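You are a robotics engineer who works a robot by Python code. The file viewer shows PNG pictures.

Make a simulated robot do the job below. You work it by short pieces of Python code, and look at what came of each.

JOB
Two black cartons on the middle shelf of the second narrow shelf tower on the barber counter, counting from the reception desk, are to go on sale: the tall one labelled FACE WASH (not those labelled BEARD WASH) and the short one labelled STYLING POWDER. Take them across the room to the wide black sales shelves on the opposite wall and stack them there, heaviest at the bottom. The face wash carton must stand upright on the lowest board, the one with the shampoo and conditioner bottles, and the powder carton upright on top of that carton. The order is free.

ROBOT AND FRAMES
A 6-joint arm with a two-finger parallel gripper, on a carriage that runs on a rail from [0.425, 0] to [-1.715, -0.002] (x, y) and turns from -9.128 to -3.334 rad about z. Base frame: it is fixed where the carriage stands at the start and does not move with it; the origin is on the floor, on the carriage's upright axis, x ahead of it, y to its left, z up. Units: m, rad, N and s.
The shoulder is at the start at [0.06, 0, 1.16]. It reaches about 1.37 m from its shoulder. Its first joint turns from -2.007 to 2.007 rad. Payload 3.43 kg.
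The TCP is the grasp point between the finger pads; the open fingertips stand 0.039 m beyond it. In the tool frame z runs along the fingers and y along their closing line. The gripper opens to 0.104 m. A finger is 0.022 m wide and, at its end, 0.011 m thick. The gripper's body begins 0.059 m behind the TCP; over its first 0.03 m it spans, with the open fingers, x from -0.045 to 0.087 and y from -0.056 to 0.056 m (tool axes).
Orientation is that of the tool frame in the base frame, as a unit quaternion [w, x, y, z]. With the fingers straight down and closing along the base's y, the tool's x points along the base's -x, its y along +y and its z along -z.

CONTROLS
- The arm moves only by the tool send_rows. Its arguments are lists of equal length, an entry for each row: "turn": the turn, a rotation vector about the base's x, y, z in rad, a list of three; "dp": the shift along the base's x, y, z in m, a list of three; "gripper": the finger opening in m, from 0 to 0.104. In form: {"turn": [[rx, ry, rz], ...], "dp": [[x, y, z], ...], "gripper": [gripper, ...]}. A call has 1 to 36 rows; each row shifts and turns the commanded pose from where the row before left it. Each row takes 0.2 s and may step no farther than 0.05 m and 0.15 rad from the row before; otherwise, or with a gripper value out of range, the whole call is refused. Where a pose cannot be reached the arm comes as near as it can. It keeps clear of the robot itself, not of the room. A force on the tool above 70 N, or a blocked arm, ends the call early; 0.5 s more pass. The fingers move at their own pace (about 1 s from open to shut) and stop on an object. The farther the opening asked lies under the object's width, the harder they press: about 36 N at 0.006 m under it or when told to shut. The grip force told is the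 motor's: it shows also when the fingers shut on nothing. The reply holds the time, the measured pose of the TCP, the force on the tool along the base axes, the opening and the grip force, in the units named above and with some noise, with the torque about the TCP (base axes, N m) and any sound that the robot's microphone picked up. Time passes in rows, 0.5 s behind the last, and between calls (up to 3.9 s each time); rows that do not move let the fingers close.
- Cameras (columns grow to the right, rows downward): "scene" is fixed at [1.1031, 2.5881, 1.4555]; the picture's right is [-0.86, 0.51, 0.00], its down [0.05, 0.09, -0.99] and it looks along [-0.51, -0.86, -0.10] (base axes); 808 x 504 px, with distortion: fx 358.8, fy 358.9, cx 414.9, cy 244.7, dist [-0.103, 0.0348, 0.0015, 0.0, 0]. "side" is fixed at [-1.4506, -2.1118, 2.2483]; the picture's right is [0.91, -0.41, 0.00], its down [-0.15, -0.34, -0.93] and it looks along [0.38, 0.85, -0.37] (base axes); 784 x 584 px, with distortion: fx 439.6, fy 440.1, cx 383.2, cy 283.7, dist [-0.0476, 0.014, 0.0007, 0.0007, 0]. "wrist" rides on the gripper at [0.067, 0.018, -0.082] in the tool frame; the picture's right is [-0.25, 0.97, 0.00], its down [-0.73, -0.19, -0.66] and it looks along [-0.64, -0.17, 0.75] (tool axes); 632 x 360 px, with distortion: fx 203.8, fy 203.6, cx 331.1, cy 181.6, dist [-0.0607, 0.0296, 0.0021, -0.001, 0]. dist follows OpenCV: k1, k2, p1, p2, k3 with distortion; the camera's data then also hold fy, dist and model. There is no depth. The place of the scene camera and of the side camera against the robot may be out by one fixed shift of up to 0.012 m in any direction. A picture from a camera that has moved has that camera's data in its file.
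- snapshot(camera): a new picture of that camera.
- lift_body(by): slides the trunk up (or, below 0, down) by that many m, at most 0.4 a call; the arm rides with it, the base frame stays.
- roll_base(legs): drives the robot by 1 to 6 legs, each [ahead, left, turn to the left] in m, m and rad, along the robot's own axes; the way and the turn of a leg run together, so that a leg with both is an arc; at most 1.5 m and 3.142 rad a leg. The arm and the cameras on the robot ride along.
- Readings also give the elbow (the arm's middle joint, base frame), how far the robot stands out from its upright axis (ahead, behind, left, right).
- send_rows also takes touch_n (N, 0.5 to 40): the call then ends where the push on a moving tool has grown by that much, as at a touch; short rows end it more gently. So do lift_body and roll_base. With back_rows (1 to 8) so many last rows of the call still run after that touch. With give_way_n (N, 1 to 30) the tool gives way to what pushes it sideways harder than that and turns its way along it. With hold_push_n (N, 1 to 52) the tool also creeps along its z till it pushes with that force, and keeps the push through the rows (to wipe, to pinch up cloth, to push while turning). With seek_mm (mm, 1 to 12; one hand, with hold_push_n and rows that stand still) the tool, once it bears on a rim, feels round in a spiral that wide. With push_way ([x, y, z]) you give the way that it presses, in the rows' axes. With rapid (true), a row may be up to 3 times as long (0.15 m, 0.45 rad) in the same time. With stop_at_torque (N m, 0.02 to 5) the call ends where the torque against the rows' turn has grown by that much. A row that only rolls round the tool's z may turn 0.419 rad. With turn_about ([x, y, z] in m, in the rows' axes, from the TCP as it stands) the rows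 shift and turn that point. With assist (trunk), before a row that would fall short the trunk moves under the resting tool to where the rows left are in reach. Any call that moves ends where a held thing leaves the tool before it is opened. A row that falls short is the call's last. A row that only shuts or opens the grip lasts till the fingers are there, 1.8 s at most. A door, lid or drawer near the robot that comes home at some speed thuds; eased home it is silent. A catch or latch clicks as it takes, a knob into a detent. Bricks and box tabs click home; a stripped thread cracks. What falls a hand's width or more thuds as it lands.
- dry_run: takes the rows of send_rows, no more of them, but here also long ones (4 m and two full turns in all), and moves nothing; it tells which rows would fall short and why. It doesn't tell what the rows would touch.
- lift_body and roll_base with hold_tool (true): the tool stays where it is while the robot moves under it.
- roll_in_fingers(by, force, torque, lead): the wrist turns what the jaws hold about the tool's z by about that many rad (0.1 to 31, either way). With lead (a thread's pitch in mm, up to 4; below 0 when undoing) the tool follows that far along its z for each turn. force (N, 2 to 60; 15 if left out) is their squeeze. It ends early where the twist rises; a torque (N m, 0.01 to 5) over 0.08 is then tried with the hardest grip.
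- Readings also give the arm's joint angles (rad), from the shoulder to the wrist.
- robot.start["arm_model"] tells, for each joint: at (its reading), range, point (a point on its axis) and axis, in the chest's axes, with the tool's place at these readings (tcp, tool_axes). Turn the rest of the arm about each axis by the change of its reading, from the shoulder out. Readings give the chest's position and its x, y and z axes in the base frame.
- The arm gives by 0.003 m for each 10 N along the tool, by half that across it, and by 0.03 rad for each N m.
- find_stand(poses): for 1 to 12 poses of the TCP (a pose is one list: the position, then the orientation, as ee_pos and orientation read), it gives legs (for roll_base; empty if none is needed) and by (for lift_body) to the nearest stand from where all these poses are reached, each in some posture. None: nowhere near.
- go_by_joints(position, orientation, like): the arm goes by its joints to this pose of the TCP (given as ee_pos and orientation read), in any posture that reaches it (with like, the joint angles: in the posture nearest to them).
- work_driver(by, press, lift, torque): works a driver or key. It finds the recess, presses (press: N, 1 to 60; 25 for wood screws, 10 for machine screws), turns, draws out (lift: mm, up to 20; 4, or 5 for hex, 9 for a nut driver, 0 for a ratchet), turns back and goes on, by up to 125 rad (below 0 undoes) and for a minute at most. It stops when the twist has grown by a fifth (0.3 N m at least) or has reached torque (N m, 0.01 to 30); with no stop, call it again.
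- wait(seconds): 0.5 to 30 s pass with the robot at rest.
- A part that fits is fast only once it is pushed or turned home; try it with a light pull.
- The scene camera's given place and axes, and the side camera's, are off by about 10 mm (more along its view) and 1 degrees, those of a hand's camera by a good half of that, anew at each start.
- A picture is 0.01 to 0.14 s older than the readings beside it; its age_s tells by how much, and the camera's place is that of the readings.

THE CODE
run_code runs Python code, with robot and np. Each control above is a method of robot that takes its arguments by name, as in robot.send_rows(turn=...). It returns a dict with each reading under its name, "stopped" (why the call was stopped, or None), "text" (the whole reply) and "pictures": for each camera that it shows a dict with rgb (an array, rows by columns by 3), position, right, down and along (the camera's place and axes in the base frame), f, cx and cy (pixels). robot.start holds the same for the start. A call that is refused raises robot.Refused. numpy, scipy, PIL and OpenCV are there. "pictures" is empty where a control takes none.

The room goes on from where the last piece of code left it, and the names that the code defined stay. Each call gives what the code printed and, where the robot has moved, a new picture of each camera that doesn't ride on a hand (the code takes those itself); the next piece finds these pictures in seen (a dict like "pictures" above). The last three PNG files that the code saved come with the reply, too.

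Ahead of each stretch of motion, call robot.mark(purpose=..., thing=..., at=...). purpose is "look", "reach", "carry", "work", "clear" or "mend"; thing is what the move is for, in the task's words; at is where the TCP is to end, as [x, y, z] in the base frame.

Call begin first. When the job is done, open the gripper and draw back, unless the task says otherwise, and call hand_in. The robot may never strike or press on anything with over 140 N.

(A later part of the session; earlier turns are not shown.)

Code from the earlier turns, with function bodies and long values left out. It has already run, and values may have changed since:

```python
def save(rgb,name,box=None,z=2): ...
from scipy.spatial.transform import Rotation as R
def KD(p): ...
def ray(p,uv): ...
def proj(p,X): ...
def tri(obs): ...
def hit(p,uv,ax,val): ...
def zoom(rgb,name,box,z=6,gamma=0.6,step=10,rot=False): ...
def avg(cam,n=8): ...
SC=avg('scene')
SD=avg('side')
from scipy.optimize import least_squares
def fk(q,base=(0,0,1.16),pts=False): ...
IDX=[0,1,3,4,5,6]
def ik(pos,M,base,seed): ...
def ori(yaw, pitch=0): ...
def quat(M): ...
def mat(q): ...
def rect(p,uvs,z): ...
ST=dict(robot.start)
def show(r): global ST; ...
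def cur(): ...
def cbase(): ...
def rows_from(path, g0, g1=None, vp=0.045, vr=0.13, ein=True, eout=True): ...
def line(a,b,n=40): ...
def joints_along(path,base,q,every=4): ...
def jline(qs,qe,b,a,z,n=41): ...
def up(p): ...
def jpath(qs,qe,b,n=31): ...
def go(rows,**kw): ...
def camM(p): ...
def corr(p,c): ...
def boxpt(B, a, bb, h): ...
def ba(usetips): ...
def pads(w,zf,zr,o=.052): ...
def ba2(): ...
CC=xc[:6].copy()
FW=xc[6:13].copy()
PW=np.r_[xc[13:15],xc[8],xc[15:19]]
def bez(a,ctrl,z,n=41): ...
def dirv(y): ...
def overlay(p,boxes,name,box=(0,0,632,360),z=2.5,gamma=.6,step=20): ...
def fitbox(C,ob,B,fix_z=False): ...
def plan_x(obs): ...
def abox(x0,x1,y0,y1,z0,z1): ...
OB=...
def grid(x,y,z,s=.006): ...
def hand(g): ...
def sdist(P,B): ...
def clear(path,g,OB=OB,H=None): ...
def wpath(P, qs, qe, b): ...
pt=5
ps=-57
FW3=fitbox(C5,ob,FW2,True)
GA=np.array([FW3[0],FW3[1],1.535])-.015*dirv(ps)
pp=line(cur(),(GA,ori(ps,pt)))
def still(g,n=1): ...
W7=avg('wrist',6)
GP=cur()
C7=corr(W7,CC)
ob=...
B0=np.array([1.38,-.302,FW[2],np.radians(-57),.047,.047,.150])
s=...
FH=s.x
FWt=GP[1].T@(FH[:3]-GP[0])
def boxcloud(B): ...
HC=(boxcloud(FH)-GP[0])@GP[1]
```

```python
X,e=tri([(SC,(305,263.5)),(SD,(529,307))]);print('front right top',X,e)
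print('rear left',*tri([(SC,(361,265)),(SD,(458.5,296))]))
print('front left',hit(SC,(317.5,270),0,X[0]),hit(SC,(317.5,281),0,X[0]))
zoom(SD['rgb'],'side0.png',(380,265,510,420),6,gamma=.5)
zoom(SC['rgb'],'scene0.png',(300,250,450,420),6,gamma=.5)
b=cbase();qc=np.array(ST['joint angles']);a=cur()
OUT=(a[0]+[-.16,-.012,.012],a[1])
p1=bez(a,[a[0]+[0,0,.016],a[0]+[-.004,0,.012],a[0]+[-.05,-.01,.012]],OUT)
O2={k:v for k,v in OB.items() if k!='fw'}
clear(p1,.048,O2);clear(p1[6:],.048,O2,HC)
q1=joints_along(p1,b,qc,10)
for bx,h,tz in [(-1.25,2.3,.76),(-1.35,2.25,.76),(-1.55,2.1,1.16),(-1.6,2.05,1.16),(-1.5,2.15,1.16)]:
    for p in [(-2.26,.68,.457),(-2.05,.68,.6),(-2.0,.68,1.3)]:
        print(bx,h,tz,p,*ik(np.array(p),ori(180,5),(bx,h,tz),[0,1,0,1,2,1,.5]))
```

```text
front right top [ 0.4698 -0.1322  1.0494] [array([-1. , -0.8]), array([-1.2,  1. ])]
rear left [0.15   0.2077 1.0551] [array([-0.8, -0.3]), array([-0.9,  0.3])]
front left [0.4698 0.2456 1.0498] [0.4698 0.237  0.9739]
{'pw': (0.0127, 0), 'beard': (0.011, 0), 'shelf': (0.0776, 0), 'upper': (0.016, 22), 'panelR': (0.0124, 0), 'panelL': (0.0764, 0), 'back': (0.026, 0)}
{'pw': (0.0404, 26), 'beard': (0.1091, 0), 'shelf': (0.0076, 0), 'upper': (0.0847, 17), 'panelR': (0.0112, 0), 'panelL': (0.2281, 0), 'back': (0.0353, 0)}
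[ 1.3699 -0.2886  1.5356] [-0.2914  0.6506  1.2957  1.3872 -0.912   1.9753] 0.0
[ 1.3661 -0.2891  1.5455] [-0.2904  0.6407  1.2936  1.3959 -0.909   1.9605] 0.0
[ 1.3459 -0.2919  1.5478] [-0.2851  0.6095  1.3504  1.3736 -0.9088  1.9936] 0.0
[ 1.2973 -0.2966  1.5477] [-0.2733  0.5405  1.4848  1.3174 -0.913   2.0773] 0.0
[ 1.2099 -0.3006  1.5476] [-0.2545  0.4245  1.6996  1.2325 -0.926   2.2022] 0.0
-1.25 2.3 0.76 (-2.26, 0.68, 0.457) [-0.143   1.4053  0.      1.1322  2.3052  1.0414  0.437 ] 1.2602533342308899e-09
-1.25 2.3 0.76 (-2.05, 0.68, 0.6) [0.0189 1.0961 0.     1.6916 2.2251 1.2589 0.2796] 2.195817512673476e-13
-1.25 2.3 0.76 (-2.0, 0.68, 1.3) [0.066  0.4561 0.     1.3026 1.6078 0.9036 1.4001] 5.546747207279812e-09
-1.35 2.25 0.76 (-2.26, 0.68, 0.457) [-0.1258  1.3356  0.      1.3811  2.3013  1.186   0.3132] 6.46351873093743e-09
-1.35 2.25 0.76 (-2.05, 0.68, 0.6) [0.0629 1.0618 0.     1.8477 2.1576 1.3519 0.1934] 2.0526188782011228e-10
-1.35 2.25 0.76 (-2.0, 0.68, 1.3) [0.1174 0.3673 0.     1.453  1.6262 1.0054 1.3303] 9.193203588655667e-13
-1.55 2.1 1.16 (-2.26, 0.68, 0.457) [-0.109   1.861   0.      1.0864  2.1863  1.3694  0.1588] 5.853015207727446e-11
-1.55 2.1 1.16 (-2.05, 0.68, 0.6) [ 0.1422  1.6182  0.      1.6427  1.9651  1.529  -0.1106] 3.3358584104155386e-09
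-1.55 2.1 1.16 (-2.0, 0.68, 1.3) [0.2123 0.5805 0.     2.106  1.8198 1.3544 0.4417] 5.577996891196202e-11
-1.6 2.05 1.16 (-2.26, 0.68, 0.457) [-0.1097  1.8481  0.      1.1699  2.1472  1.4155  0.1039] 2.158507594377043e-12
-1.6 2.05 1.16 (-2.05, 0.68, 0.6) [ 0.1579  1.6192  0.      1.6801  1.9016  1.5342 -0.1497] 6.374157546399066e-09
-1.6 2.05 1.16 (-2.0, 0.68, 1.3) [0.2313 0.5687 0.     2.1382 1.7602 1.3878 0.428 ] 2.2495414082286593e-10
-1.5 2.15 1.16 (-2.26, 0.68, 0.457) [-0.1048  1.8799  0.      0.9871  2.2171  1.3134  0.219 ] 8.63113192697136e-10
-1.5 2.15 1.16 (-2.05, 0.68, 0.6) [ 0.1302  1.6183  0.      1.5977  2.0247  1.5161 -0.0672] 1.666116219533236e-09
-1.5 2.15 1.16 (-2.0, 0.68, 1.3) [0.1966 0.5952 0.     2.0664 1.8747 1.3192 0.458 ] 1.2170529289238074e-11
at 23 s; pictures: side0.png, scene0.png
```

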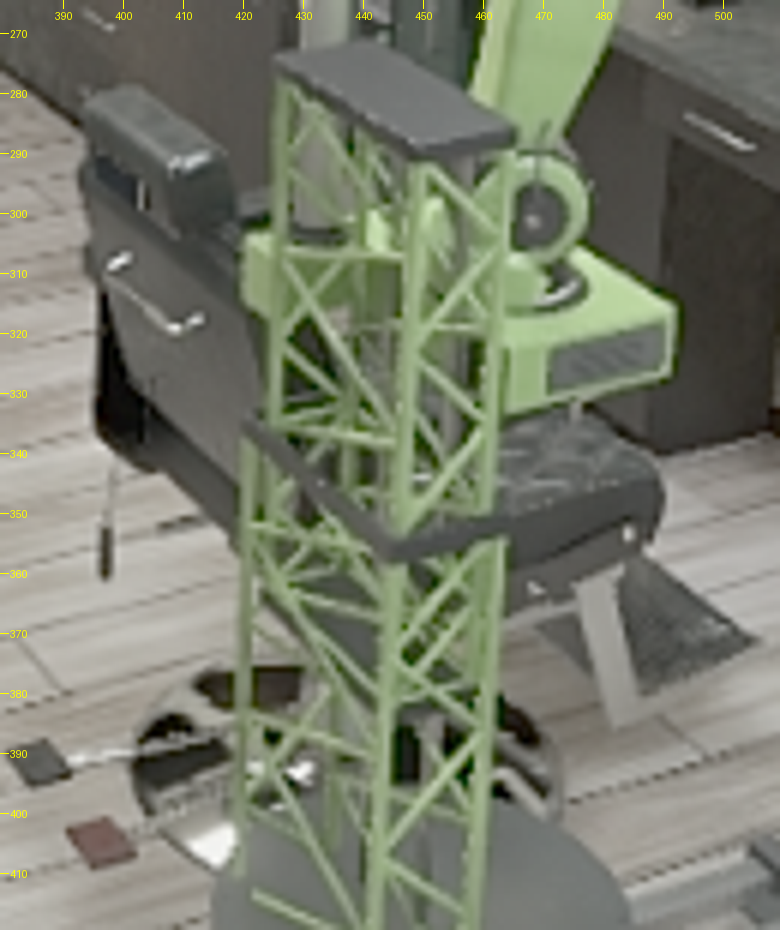

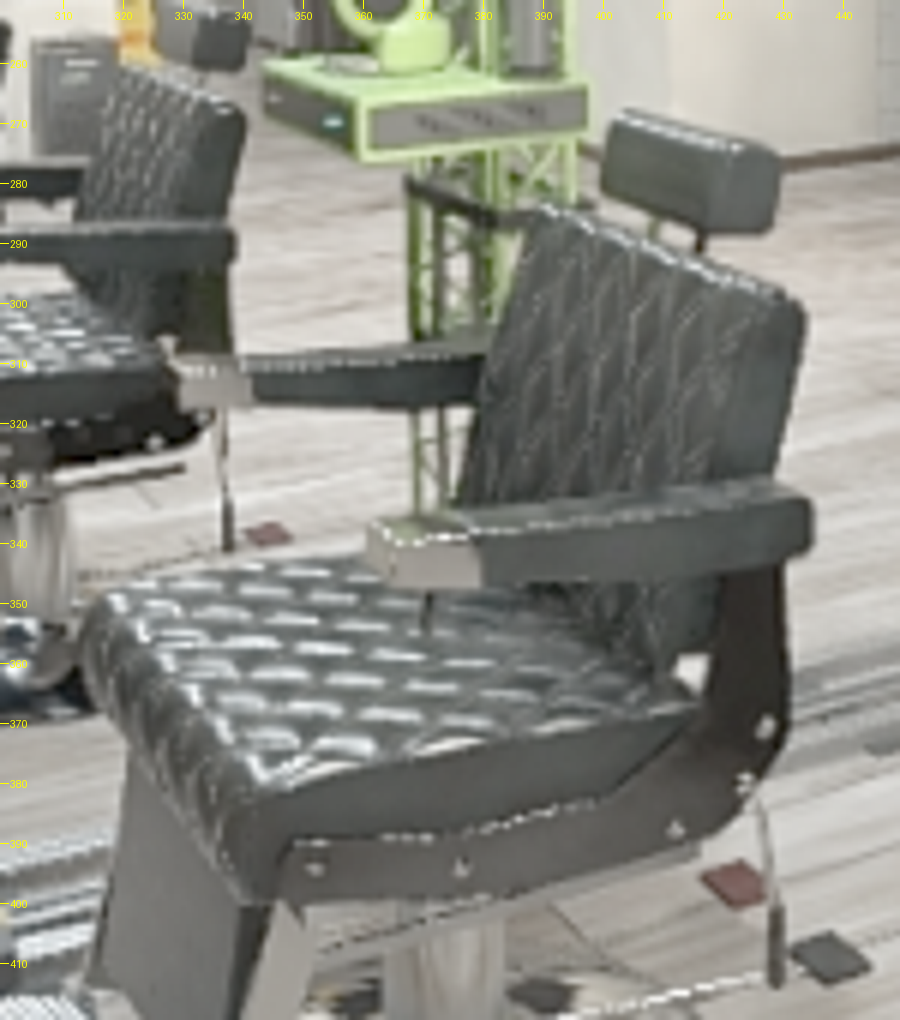

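```python
BP=(-1.55,2.1,1.16)
def rebase(pose,b0,b1):
    Rz=R.from_euler('z',b1[1]-b0[1]).as_matrix()
    return Rz@(np.array(pose[0])-[b0[0],0,b0[2]])+[b1[0],0,b1[2]],Rz@pose[1]
CARRY=rebase(((-2.03,.62,1.42),ori(172,5)),BP,b);print(CARRY)
qe,e=ik(*CARRY,b,[0,.5,0,2,1.8,1.2,.6]);print(qe,e)
p2,Q=wpath(bez(OUT,[OUT[0]+[-.15,0,0]],CARRY,61),q1,qe,b)
for (p,m),q in list(zip(p2,Q))[::6]: print(p,m[:,2],m[:,0],q[IDX])
clear(p2,.048,O2);clear(p2,.048,O2,HC)
r1=rows_from(p1,.041,vp=.022,eout=False);r2=rows_from(p2,.041,vp=.04,vr=.125,ein=False)
def cat(*rs): return {k:sum([list(r[k]) for r in rs],[]) for k in rs[0]}
print(len(r1['dp']),len(r2['dp']),robot.dry_run(**cat(r1,r2))['text'])
def longrows(poses,g):
    return dict(turn=[R.from_matrix(z[1]@a[1].T).as_rotvec().tolist() for a,z in zip(poses,poses[1:])],dp=[(z[0]-a[0]).tolist() for a,z in zip(poses,poses[1:])],gripper=[g]*(len(poses)-1))
r3=longrows([CARRY]+[rebase((p,ori(180,5)),BP,b) for p in [(-2.08,.68,.55),(-2.28,.68,.47),(-2.28,.68,.42)]],.041)
print(robot.dry_run(**cat(r1,r2,r3))['text'])
```

```text
(array([ 1.06  , -0.2006,  1.4196]), array([[ 0.0759,  0.4914,  0.8676],
       [ 0.0428, -0.8709,  0.4895],
       [ 0.9962, -0.    , -0.0872]]))
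[0.1129 0.361  0.     2.1705 1.994  1.189  0.5519] 1.4865002119295856e-09
[ 1.2099 -0.3006  1.5476] [ 0.5443 -0.834  -0.0903] [ 0.0513 -0.0743  0.9959] [-0.2545  0.4245  1.6996  1.2325 -0.926   2.2022]
[ 1.1814 -0.2996  1.5463] [ 0.6209 -0.7468 -0.2383] [ 0.2109 -0.1337  0.9683] [-0.2209  0.351   1.7536  1.3087 -0.7145  2.0372]
[ 1.1559 -0.2966  1.5425] [ 0.6885 -0.631  -0.3574] [ 0.3409 -0.1534  0.9275] [-0.1785  0.2917  1.7983  1.3848 -0.503   1.8722]
[ 1.1334 -0.2916  1.5361] [ 0.7477 -0.4936 -0.4442] [ 0.4373 -0.1373  0.8888] [-0.1294  0.2466  1.8389  1.461  -0.2915  1.7071]
[ 1.1139 -0.2846  1.5271] [ 0.7981 -0.3413 -0.4965] [ 0.4964 -0.0946  0.8629] [-0.0764  0.2162  1.8786  1.5371 -0.08    1.5421]
[ 1.0974 -0.2756  1.5156] [ 0.8389 -0.1806 -0.5134] [ 0.5157 -0.0376  0.8559] [-0.023   0.2007  1.9199  1.6133  0.1315  1.3771]
[ 1.0839 -0.2646  1.5015] [ 0.8691 -0.0181 -0.4943] [0.4946 0.0198 0.8689] [0.0269 0.2005 1.9643 1.6894 0.343  1.212 ]
[ 1.0735 -0.2516  1.4849] [ 0.8876  0.1389 -0.4393] [0.4345 0.0644 0.8984] [0.0691 0.2162 2.0124 1.7656 0.5545 1.047 ]
[ 1.066  -0.2366  1.4657] [ 0.8933  0.282  -0.3499] [0.3398 0.0855 0.9366] [0.0998 0.2481 2.0638 1.8417 0.766  0.882 ]
[ 1.0615 -0.2196  1.4439] [ 0.8863  0.4019 -0.2301] [0.2174 0.0777 0.973 ] [0.1153 0.2966 2.1174 1.9179 0.9775 0.717 ]
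[ 1.06   -0.2006  1.4196] [ 0.8676  0.4895 -0.0872] [0.0759 0.0428 0.9962] [0.1129 0.361  2.1705 1.994  1.189  0.5519]
{'pw': (0.0698, 0), 'beard': (0.1546, 0), 'shelf': (0.1133, 0), 'upper': (0.0642, 0), 'panelR': (0.124, 0), 'panelL': (0.2143, 0), 'back': (0.186, 0)}
{'pw': (0.0828, 0), 'beard': (0.1915, 0), 'shelf': (0.0392, 0), 'upper': (0.0928, 0), 'panelR': (0.1307, 0), 'panelL': (0.2806, 0), 'back': (0.1942, 0)}
9 16 every row is in reach
would fall short: row 28 (row 28: the arm would meet the robot's body; short by 0.013 m and 0.0 rad; the last pose is in reach with the trunk moved by -0.05 m; with assist the robot looks for a place from which the rows are in reach)
at 23 s; pictures: scene, side
```

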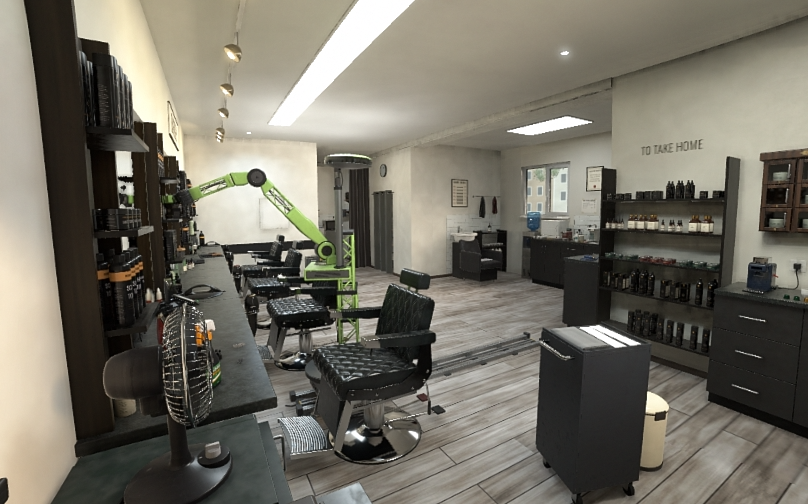

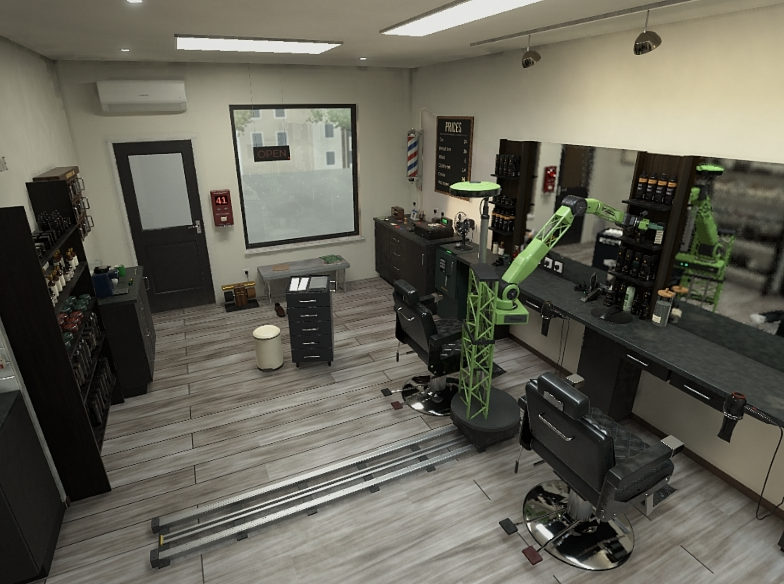

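```python
robot.mark(purpose='carry',thing='FACE WASH carton',at=[-2.26,.68,.457])
UP=(a[0]+[-.002,.001,.010],a[1])
r0=dict(turn=[[0,0,0]]*2,dp=[[0,0,.004],[-.002,.001,.006]],gripper=[.041]*2)
p1=line(UP,OUT);clear(p1,.048,O2);clear(p1,.048,O2,HC)
r1=rows_from(p1,.041,vp=.025,eout=False)
go(cat(r0,r1,r2))
W8=avg('wrist',6);overlay(corr(W8,CC),[PW],'w8.png')
```

```text
{'pw': (0.0227, 0), 'beard': (0.0122, 0), 'shelf': (0.0876, 0), 'upper': (0.0175, 18), 'panelR': (0.0146, 0), 'panelL': (0.0775, 0), 'back': (0.028, 0)}
{'pw': (0.0373, 21), 'beard': (0.108, 0), 'shelf': (0.0104, 0), 'upper': (0.0854, 30), 'panelR': (0.0124, 0), 'panelL': (0.227, 0), 'back': (0.0362, 0)}
t: 28.5
ee_pos: [1.0607, -0.1991, 1.4207]
orientation: [-0.171, 0.712, 0.186, 0.655]
ft_force: [-0.8, -0.4, -2.2]
wrist_torque: [-0.05, 0.06, 0.0]
gripper_width: 0.0479
grip_force: 35.4
joint angles: [0.11, 0.361, 0.0, 2.173, 2.004, 1.192, 0.546]
elbow: [0.6093, -0.1606, 1.7881]
joints allow a turn about the tool's z of: [2.443, -3.491]
trunk travel left (down, up): [-0.775, 0.215]
robot x, y, heading: [0.3009, -0.0002, -0.384]
stands out: [0.823, 2.13, 0.381, 0.977]
chest position: [0.3019, 0.0008, 1.1596]
chest axes: [[0.9256, -0.3786, 0.0001], [0.3786, 0.9256, -0.0001], [-0.0001, 0.0001, 1.0]]
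at 29 s; pictures: scene, side, w8.png
```

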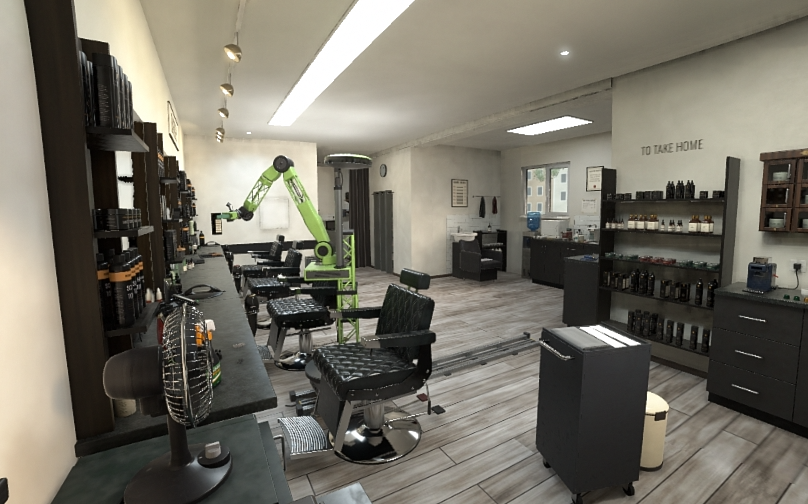

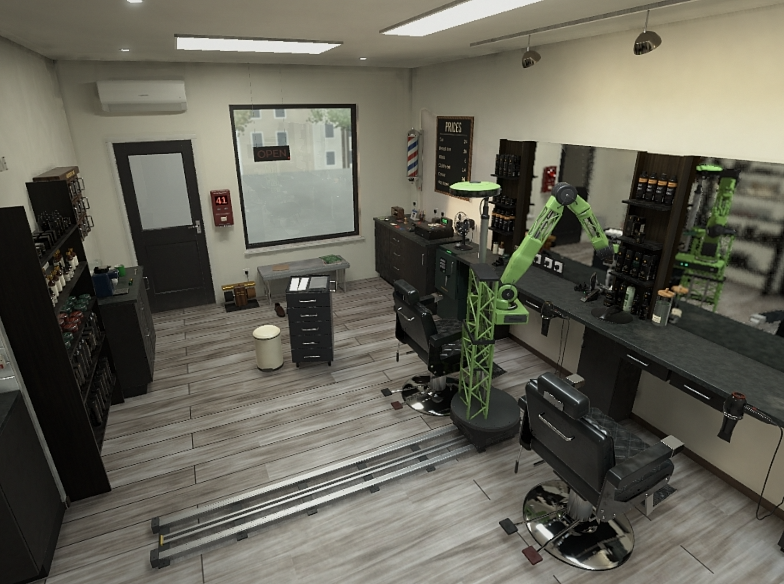

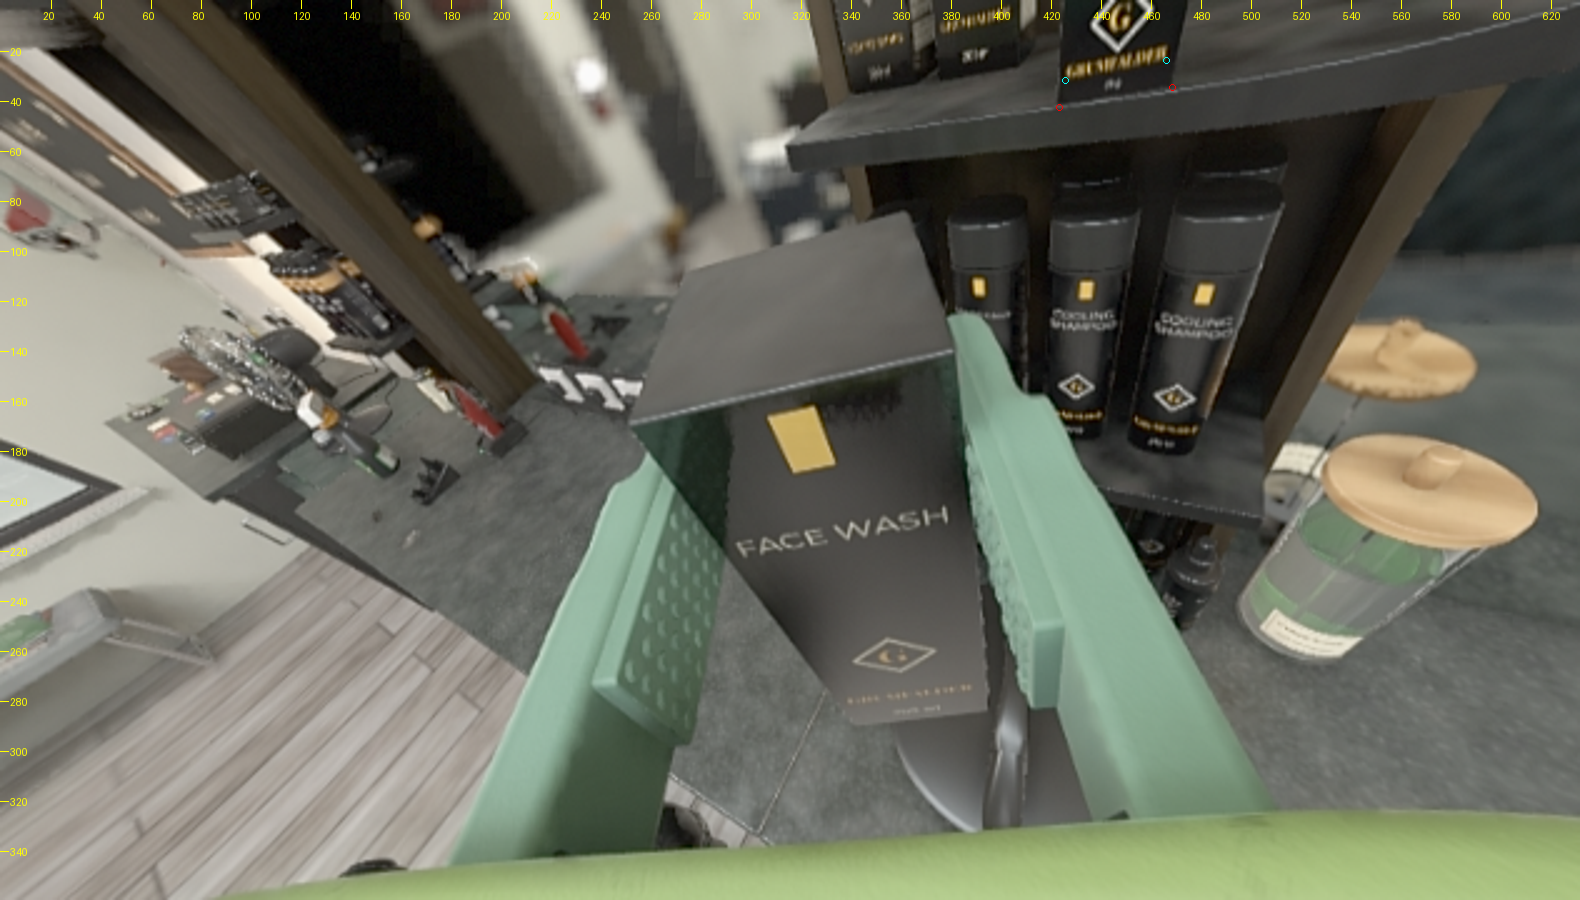

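```python
def legs_to(x1,h1,n=4):
    x0,h0,_=cbase();L=[];th=(h1-h0)/n;dx=(x1-x0)/n
    k=1/np.sinc(th/2/np.pi)
    for i in range(n):
        hm=h0+th*(i+.5);L.append([float(k*dx*np.cos(hm)),float(-k*dx*np.sin(hm)),float(th)])
    return L
L=legs_to(-1.52,2.1);print(L)
show(robot.roll_base(legs=L))
W9=avg('wrist',8);zoom(W9['rgb'],'w9.png',(0,0,632,360),2.5,step=20)
```

```text
[[-0.4615226903793285, -0.03571661656797661, 0.6220670589109177], [-0.39588092145444986, 0.23991074686727368, 0.6220670589109177], [-0.1819229075604424, 0.4256558776039538, 0.6220670589109177], [0.1001922744640716, 0.4519296168340304, 0.6220670589109177]]
t: 38.9
ee_pos: [-2.0078, 0.6214, 1.4195]
orientation: [-0.676, 0.054, 0.733, 0.049]
ft_force: [-0.1, -0.4, -2.7]
wrist_torque: [-0.02, -0.04, 0.02]
gripper_width: 0.0479
grip_force: 34.8
joint angles: [0.11, 0.363, 0.0, 2.173, 2.002, 1.194, 0.546]
elbow: [-1.6739, 0.3148, 1.788]
trunk travel left (down, up): [-0.775, 0.215]
robot x, y, heading: [-1.5322, -0.0015, 2.103]
stands out: [0.823, 1.207, 0.427, 1.961]
chest position: [-1.5306, -0.0013, 1.1606]
chest axes: [[-0.4997, 0.8662, 0.0], [-0.8662, -0.4997, -0.0001], [-0.0001, 0.0, 1.0]]
at 39 s; pictures: scene, side, w9.png
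```

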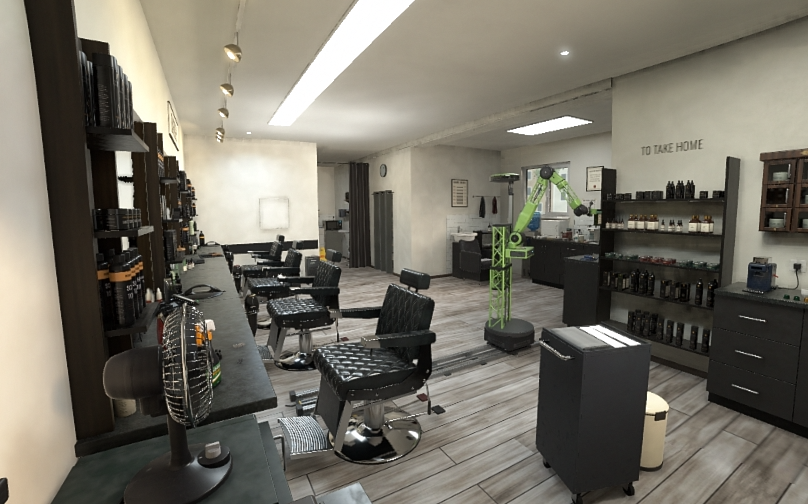

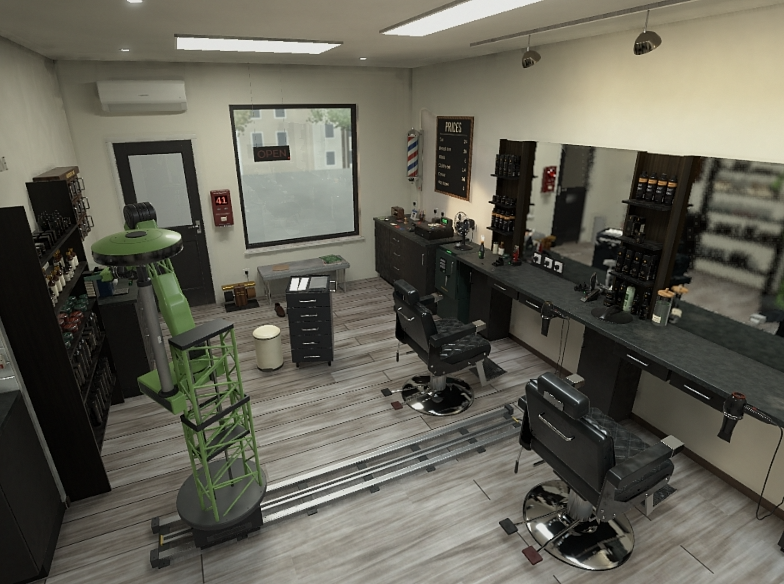

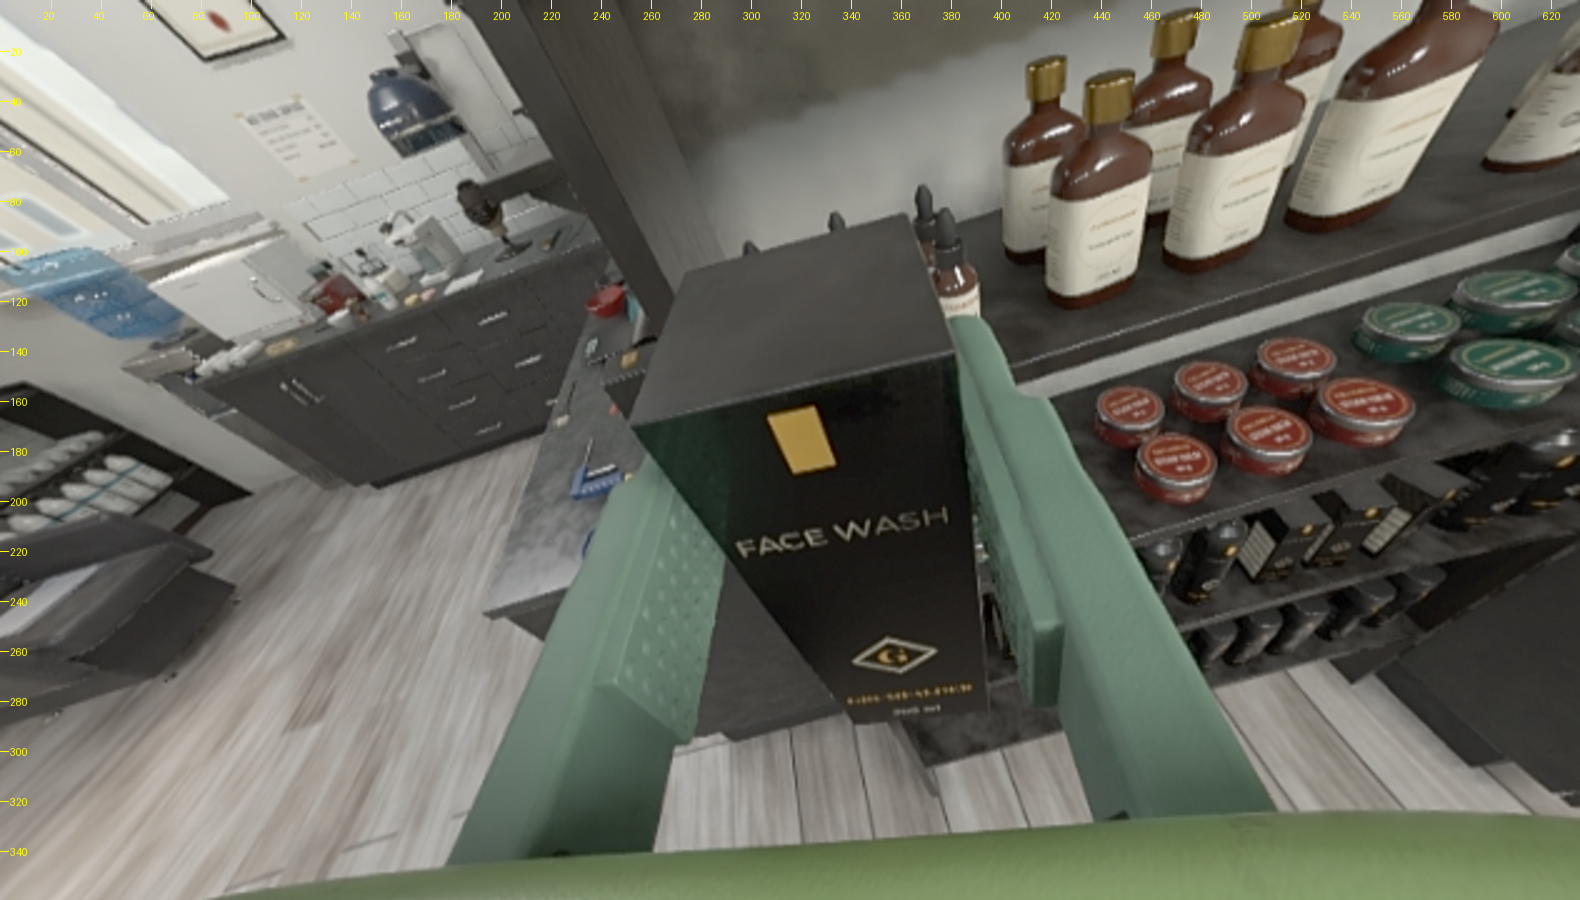

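```python
C9=corr(W9,CC)
print(hit(C9,(375,319),2,0),hit(C9,(541,272),2,0))
for uv in [(372,306),(424,293),(490,274),(565,253)]: print(hit(C9,uv,2,.335))
print(hit(C9,(440,138),2,1.26),hit(C9,(480,208),2,.99))
b=cbase();qc=np.array(ST['joint angles'])
V2=(np.array([-2.07,.68,.62]),ori(180,5))
pp=line(cur(),V2);q=qc
for p,m in pp[::5]+[pp[-1]]:
    q,e=ik(p,m,b,q);P=fk(q,b,True)[2];print(p,q[IDX],P[3],P[5])
print(robot.dry_run(**rows_from(pp,.041))['text'])
```

```text
[-2.1991  0.551   0.    ] [-2.2071  1.5704  0.    ]
[-2.197   0.5706  0.335 ]
[-2.1902  0.8313  0.335 ]
[-2.1907  1.158   0.335 ]
[-2.1967  1.5094  0.335 ]
[-2.1963  0.7979  1.26  ] [-2.1953  0.9367  0.99  ]
[-2.0078  0.6214  1.4195] [0.1106 0.3629 2.175  2.0022 1.1957 0.5449] [-1.6762  0.3161  1.7892] [-1.7963  0.5903  1.4368]
[-2.0158  0.6289  1.317 ] [0.1069 0.5115 2.2275 2.0492 1.2901 0.3574] [-1.7136  0.3979  1.7396] [-1.8037  0.6018  1.3345]
[-2.0237  0.6364  1.2145] [0.1033 0.6748 2.2428 2.0723 1.3776 0.1974] [-1.7511  0.4787  1.6704] [-1.8112  0.6133  1.2322]
[-2.0317  0.6439  1.112 ] [0.0997 0.8432 2.2203 2.0773 1.4494 0.0691] [-1.7851  0.5499  1.5848] [-1.8188  0.6248  1.1299]
[-2.0397  0.6515  1.0095] [ 0.0962  1.0093  2.161   2.0711  1.5005 -0.0249] [-1.8128  0.6061  1.4887] [-1.8265  0.6362  1.0275]
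[-2.0477  0.659   0.907 ] [ 0.0927  1.1693  2.0677  2.0592  1.5304 -0.0843] [-1.8333  0.6456  1.3875] [-1.8342  0.6478  0.9252]
[-2.0556  0.6665  0.8045] [ 0.0893  1.3226  1.9431  2.045   1.5414 -0.1107] [-1.8467  0.6692  1.2851] [-1.8421  0.6593  0.8229]
[-2.0636  0.674   0.702 ] [ 0.0859  1.4715  1.7881  2.0297  1.5362 -0.1062] [-1.8534  0.6781  1.1828] [-1.8499  0.6708  0.7206]
[-2.07  0.68  0.62] [ 0.0832  1.5899  1.641   2.0165  1.5219 -0.081 ] [-1.8541  0.6753  1.101 ] [-1.8563  0.68    0.6387]
every row is in reach
at 39 s; pictures: scene, side
```

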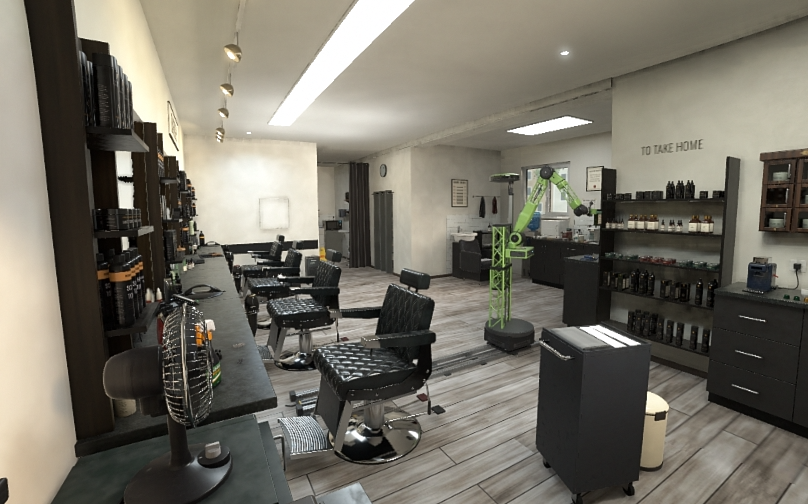

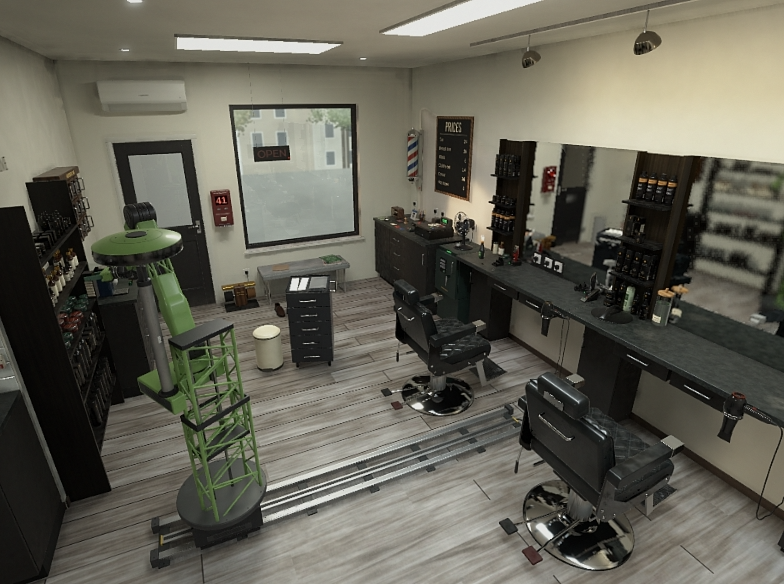

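```python
V2=(np.array([-2.09,.71,.53]),ori(180,5))
robot.mark(purpose='carry',thing='FACE WASH carton',at=[-2.25,.71,.457])
a=cur();pp=bez(a,[[-2.05,.70,.68]],V2)
if go(rows_from(pp,.041,vp=.048)):
    W10=avg('wrist',8);zoom(W10['rgb'],'w10.png',(0,0,632,360),2.5,step=20,gamma=.5)
    zoom(W9['rgb'],'w9.png',(350,200,600,330),6,gamma=.5)
```

```text
t: 43.6
ee_pos: [-2.0909, 0.7107, 0.5296]
orientation: [-0.674, 0.004, 0.739, 0.0]
ft_force: [0.1, -0.5, -3.5]
wrist_torque: [0.01, -0.02, 0.03]
gripper_width: 0.0479
grip_force: 35.4
joint angles: [0.075, 1.726, 0.0, 1.395, 2.023, 1.471, 0.024]
elbow: [-1.8524, 0.657, 1.0088]
joints allow a turn about the tool's z of: [2.967, -2.967]
trunk travel left (down, up): [-0.775, 0.215]
robot x, y, heading: [-1.5326, -0.0015, 2.103]
stands out: [0.942, 1.207, 0.427, 1.961]
chest position: [-1.5309, -0.0013, 1.1606]
chest axes: [[-0.4998, 0.8661, 0.0], [-0.8661, -0.4998, 0.0], [0.0, 0.0, 1.0]]
at 44 s; pictures: scene, side, w10.png, w9.png
```

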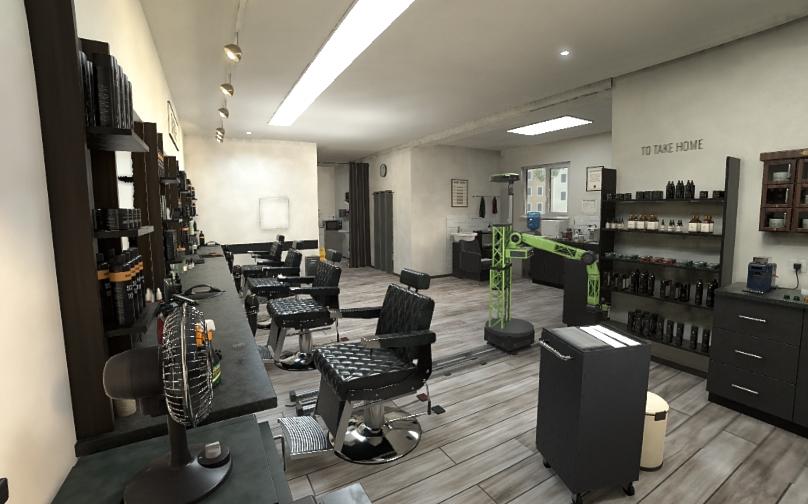

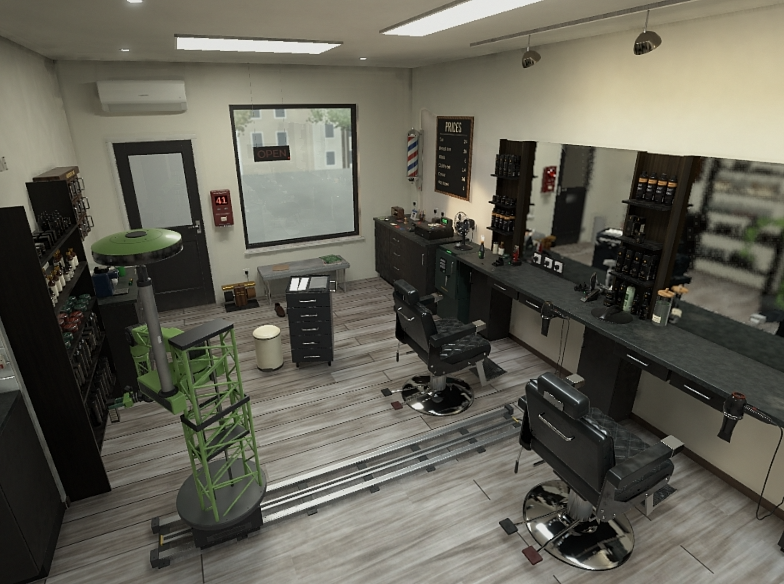

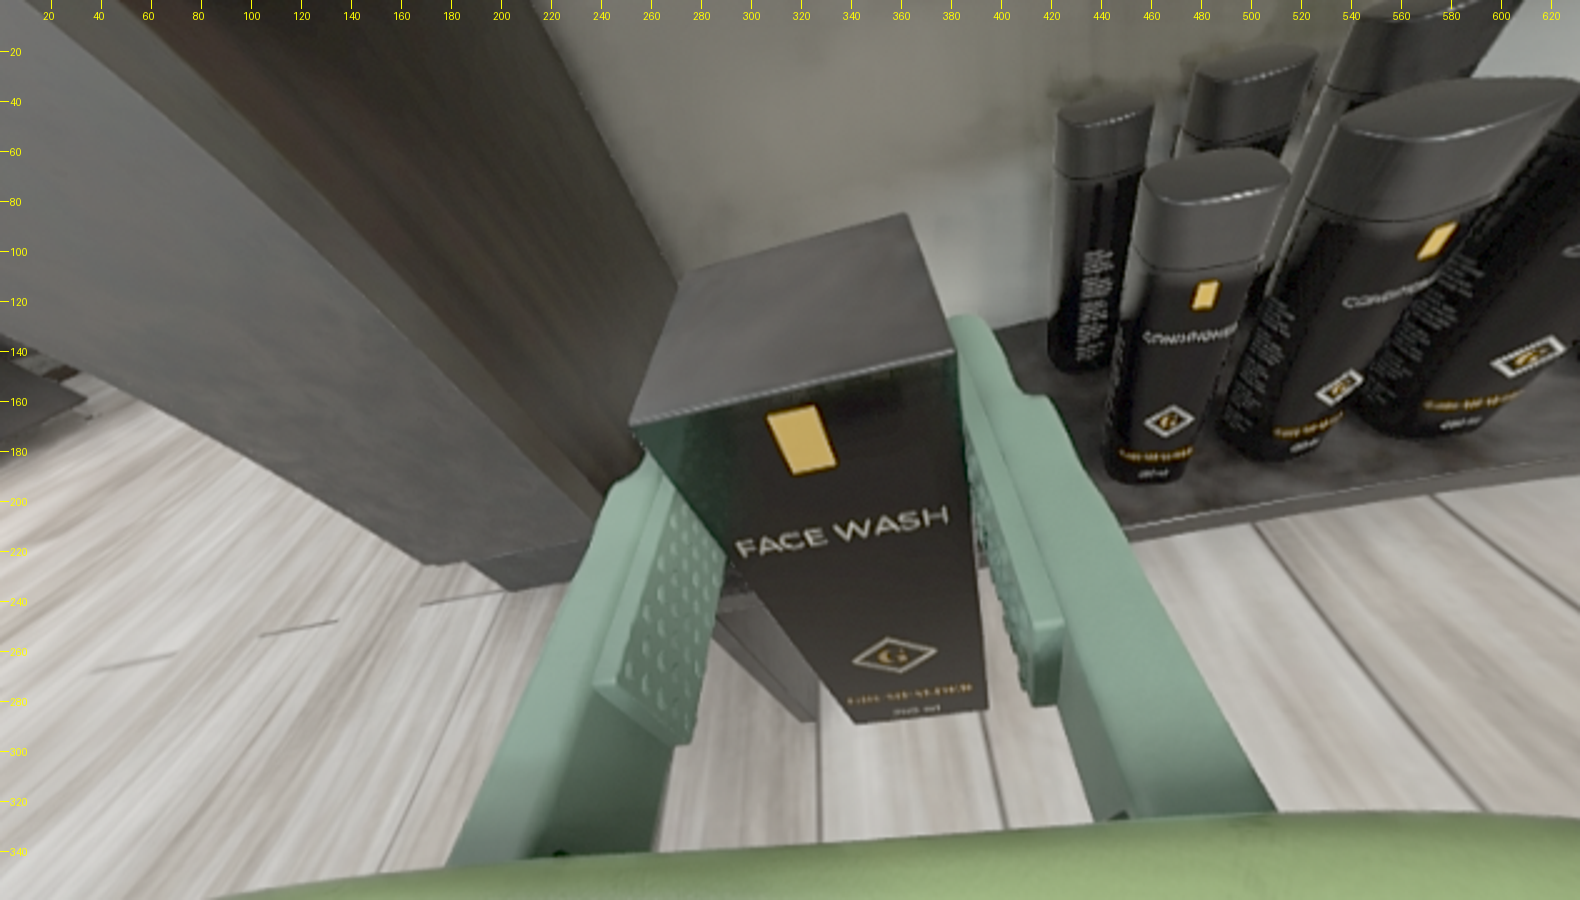

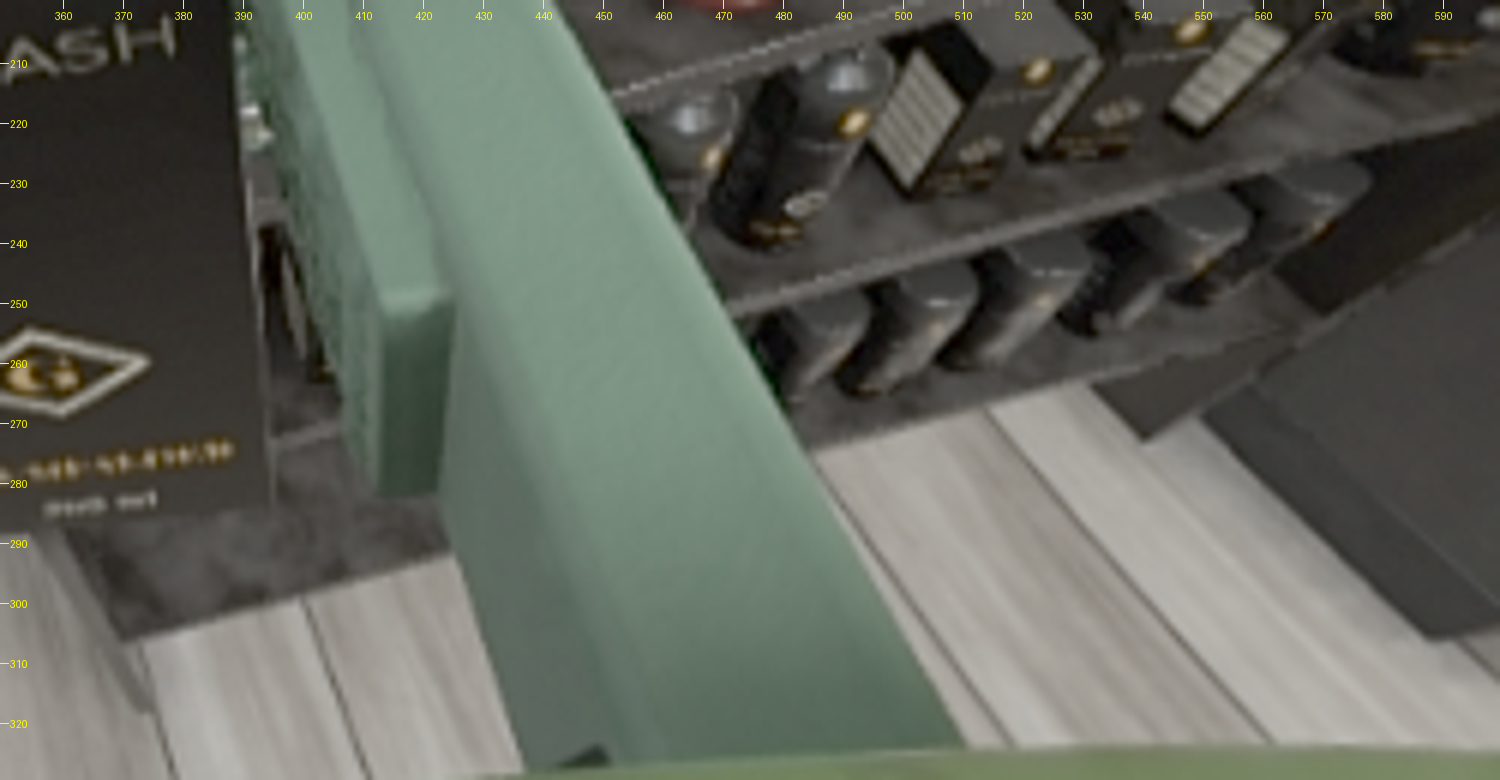

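```python
C10=corr(W10,CC)
print('foot',hit(C10,(325,288),2,0),hit(C10,(319.5,288),2,0))
print('panel inner edge',plan_x([(C10,(50,0)),(C10,(325,288)),(C10,(237,200))]),[hit(C10,uv,0,-2.197) for uv in [(50,0),(237,200)]])
for uv in [(452,210),(520,199.5),(625,183.5)]: print('top edge',[hit(C10,uv,0,x) for x in (-2.19,-2.197,-2.204)])
for uv in [(454,216),(500,209),(625,190)]: print('low edge',hit(C10,uv,0,-2.197))
for uv in [(395,273.5),(480,248.5),(560,226)]: print('2nd board',hit(C9,uv,0,-2.197))
for uv in [(441,185),(458,193),(419,140),(400,130)]: print(hit(C10,uv,2,.33))
for z in (.46,.45,.44,.43):
    print(z,robot.dry_run(**longrows([cur(),(np.array([-2.245,.71,.48]),ori(180,5)),(np.array([-2.245,.71,z]),ori(180,5))],.041))['text'])
print(cur()[1]@GP[1].T@[0,0,1],ori(180,5)@GP[1].T@[0,0,1])
```

```text
foot [-2.2086  0.5533  0.    ] [-2.2104  0.537   0.    ]
panel inner edge [-2.0286  0.7262] [array([-2.197 ,  0.5692,  0.6244]), array([-2.197 ,  0.5607,  0.4299])]
top edge [array([-2.19  ,  0.8364,  0.3278]), array([-2.197 ,  0.8412,  0.3161]), array([-2.204 ,  0.846 ,  0.3045])]
top edge [array([-2.19  ,  0.9267,  0.3239]), array([-2.197 ,  0.9354,  0.3121]), array([-2.204 ,  0.9441,  0.3002])]
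top edge [array([-2.19  ,  1.0355,  0.3246]), array([-2.197 ,  1.0489,  0.3128]), array([-2.204 ,  1.0624,  0.3009])]
low edge [-2.197   0.847   0.2979]
low edge [-2.197   0.9142  0.2949]
low edge [-2.197   1.0591  0.2964]
2nd board [-2.197   0.7     0.6974]
2nd board [-2.197   1.0168  0.6954]
2nd board [-2.197  1.297  0.697]
[-2.2357  0.8389  0.33  ]
[-2.215   0.8553  0.33  ]
[-2.3551  0.8445  0.33  ]
[-2.402   0.8201  0.33  ]
0.46 every row is in reach
0.45 every row is in reach
0.44 every row is in reach
0.43 would fall short: row 2 (row 2: the arm would meet the robot's body; short by 0.006 m and 0.0 rad; the last pose is in reach with the trunk moved by -0.05 m; with assist the robot looks for a place from which the rows are in reach)
[-0.0015  0.0077  1.    ] [0.0031 0.0023 1.    ]
at 44 s; pictures: scene, side
```

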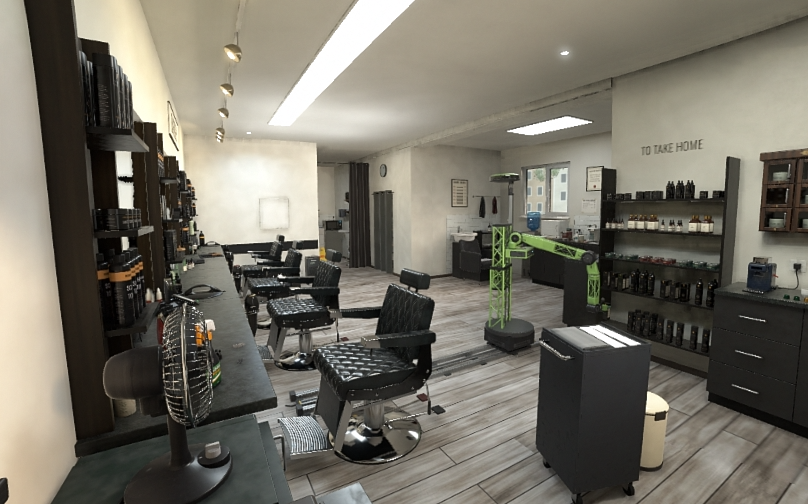

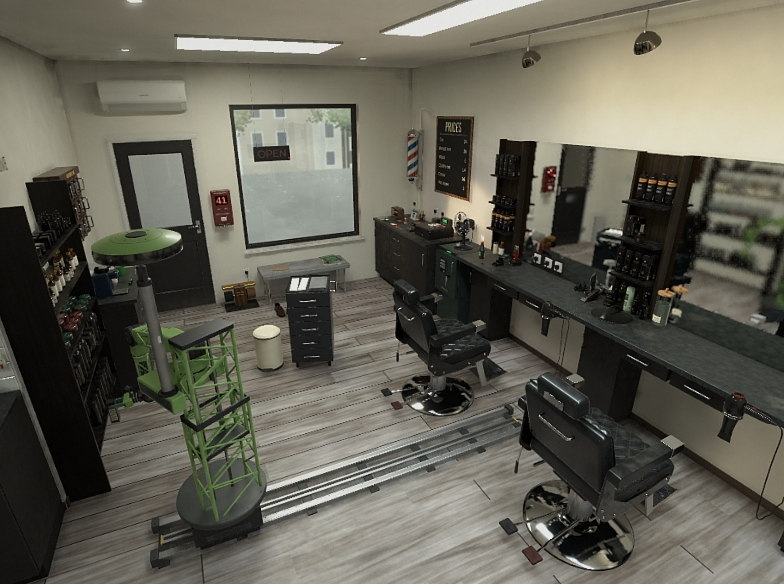

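```python
robot.mark(purpose='carry',thing='FACE WASH carton',at=[-2.245,.71,.425])
show(robot.lift_body(by=-0.05))
MU=R.from_euler('z',np.pi-FH[3]).as_matrix()@GP[1]
V3=(np.array([-2.245,.71,.47]),MU)
if ST['stopped'] is None and go(rows_from(line(cur(),V3),.041,vp=.028)):
    W11=avg('wrist',8);zoom(W11['rgb'],'w11.png',(0,0,632,360),2.5,step=20,gamma=.5)
    zoom(W10['rgb'],'w10.png',(410,90,630,220),6,gamma=.5)
```

```text
t: 44.8
ee_pos: [-2.0916, 0.7109, 0.4799]
orientation: [-0.674, 0.004, 0.738, 0.0]
ft_force: [0.3, 0.7, -2.1]
wrist_torque: [0.0, -0.03, 0.01]
gripper_width: 0.0479
grip_force: 35.0
joint angles: [0.075, 1.728, 0.0, 1.391, 2.023, 1.471, 0.026]
elbow: [-1.8528, 0.6585, 0.9567]
trunk travel left (down, up): [-0.725, 0.265]
robot x, y, heading: [-1.5326, -0.0015, 2.103]
stands out: [0.942, 1.207, 0.427, 1.961]
chest position: [-1.5289, -0.0, 1.1103]
chest axes: [[-0.4998, 0.8661, -0.0003], [-0.8661, -0.4998, 0.0], [-0.0001, 0.0002, 1.0]]
t: 46.8
ee_pos: [-2.2435, 0.7099, 0.4687]
orientation: [-0.675, -0.002, 0.738, 0.001]
ft_force: [0.3, -0.7, -2.6]
wrist_torque: [0.01, -0.05, -0.02]
gripper_width: 0.0479
grip_force: 35.0
joint angles: [-0.096, 1.772, 0.0, 1.157, 2.161, 1.361, 0.173]
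elbow: [-1.9483, 0.5905, 0.9282]
joints allow a turn about the tool's z of: [2.793, -3.142]
trunk travel left (down, up): [-0.725, 0.265]
robot x, y, heading: [-1.5326, -0.0015, 2.103]
stands out: [1.017, 1.207, 0.427, 1.961]
chest position: [-1.5288, -0.0001, 1.1103]
chest axes: [[-0.4998, 0.8661, -0.0001], [-0.8661, -0.4998, 0.0], [0.0, 0.0001, 1.0]]
at 47 s; pictures: scene, side, w11.png, w10.png
```

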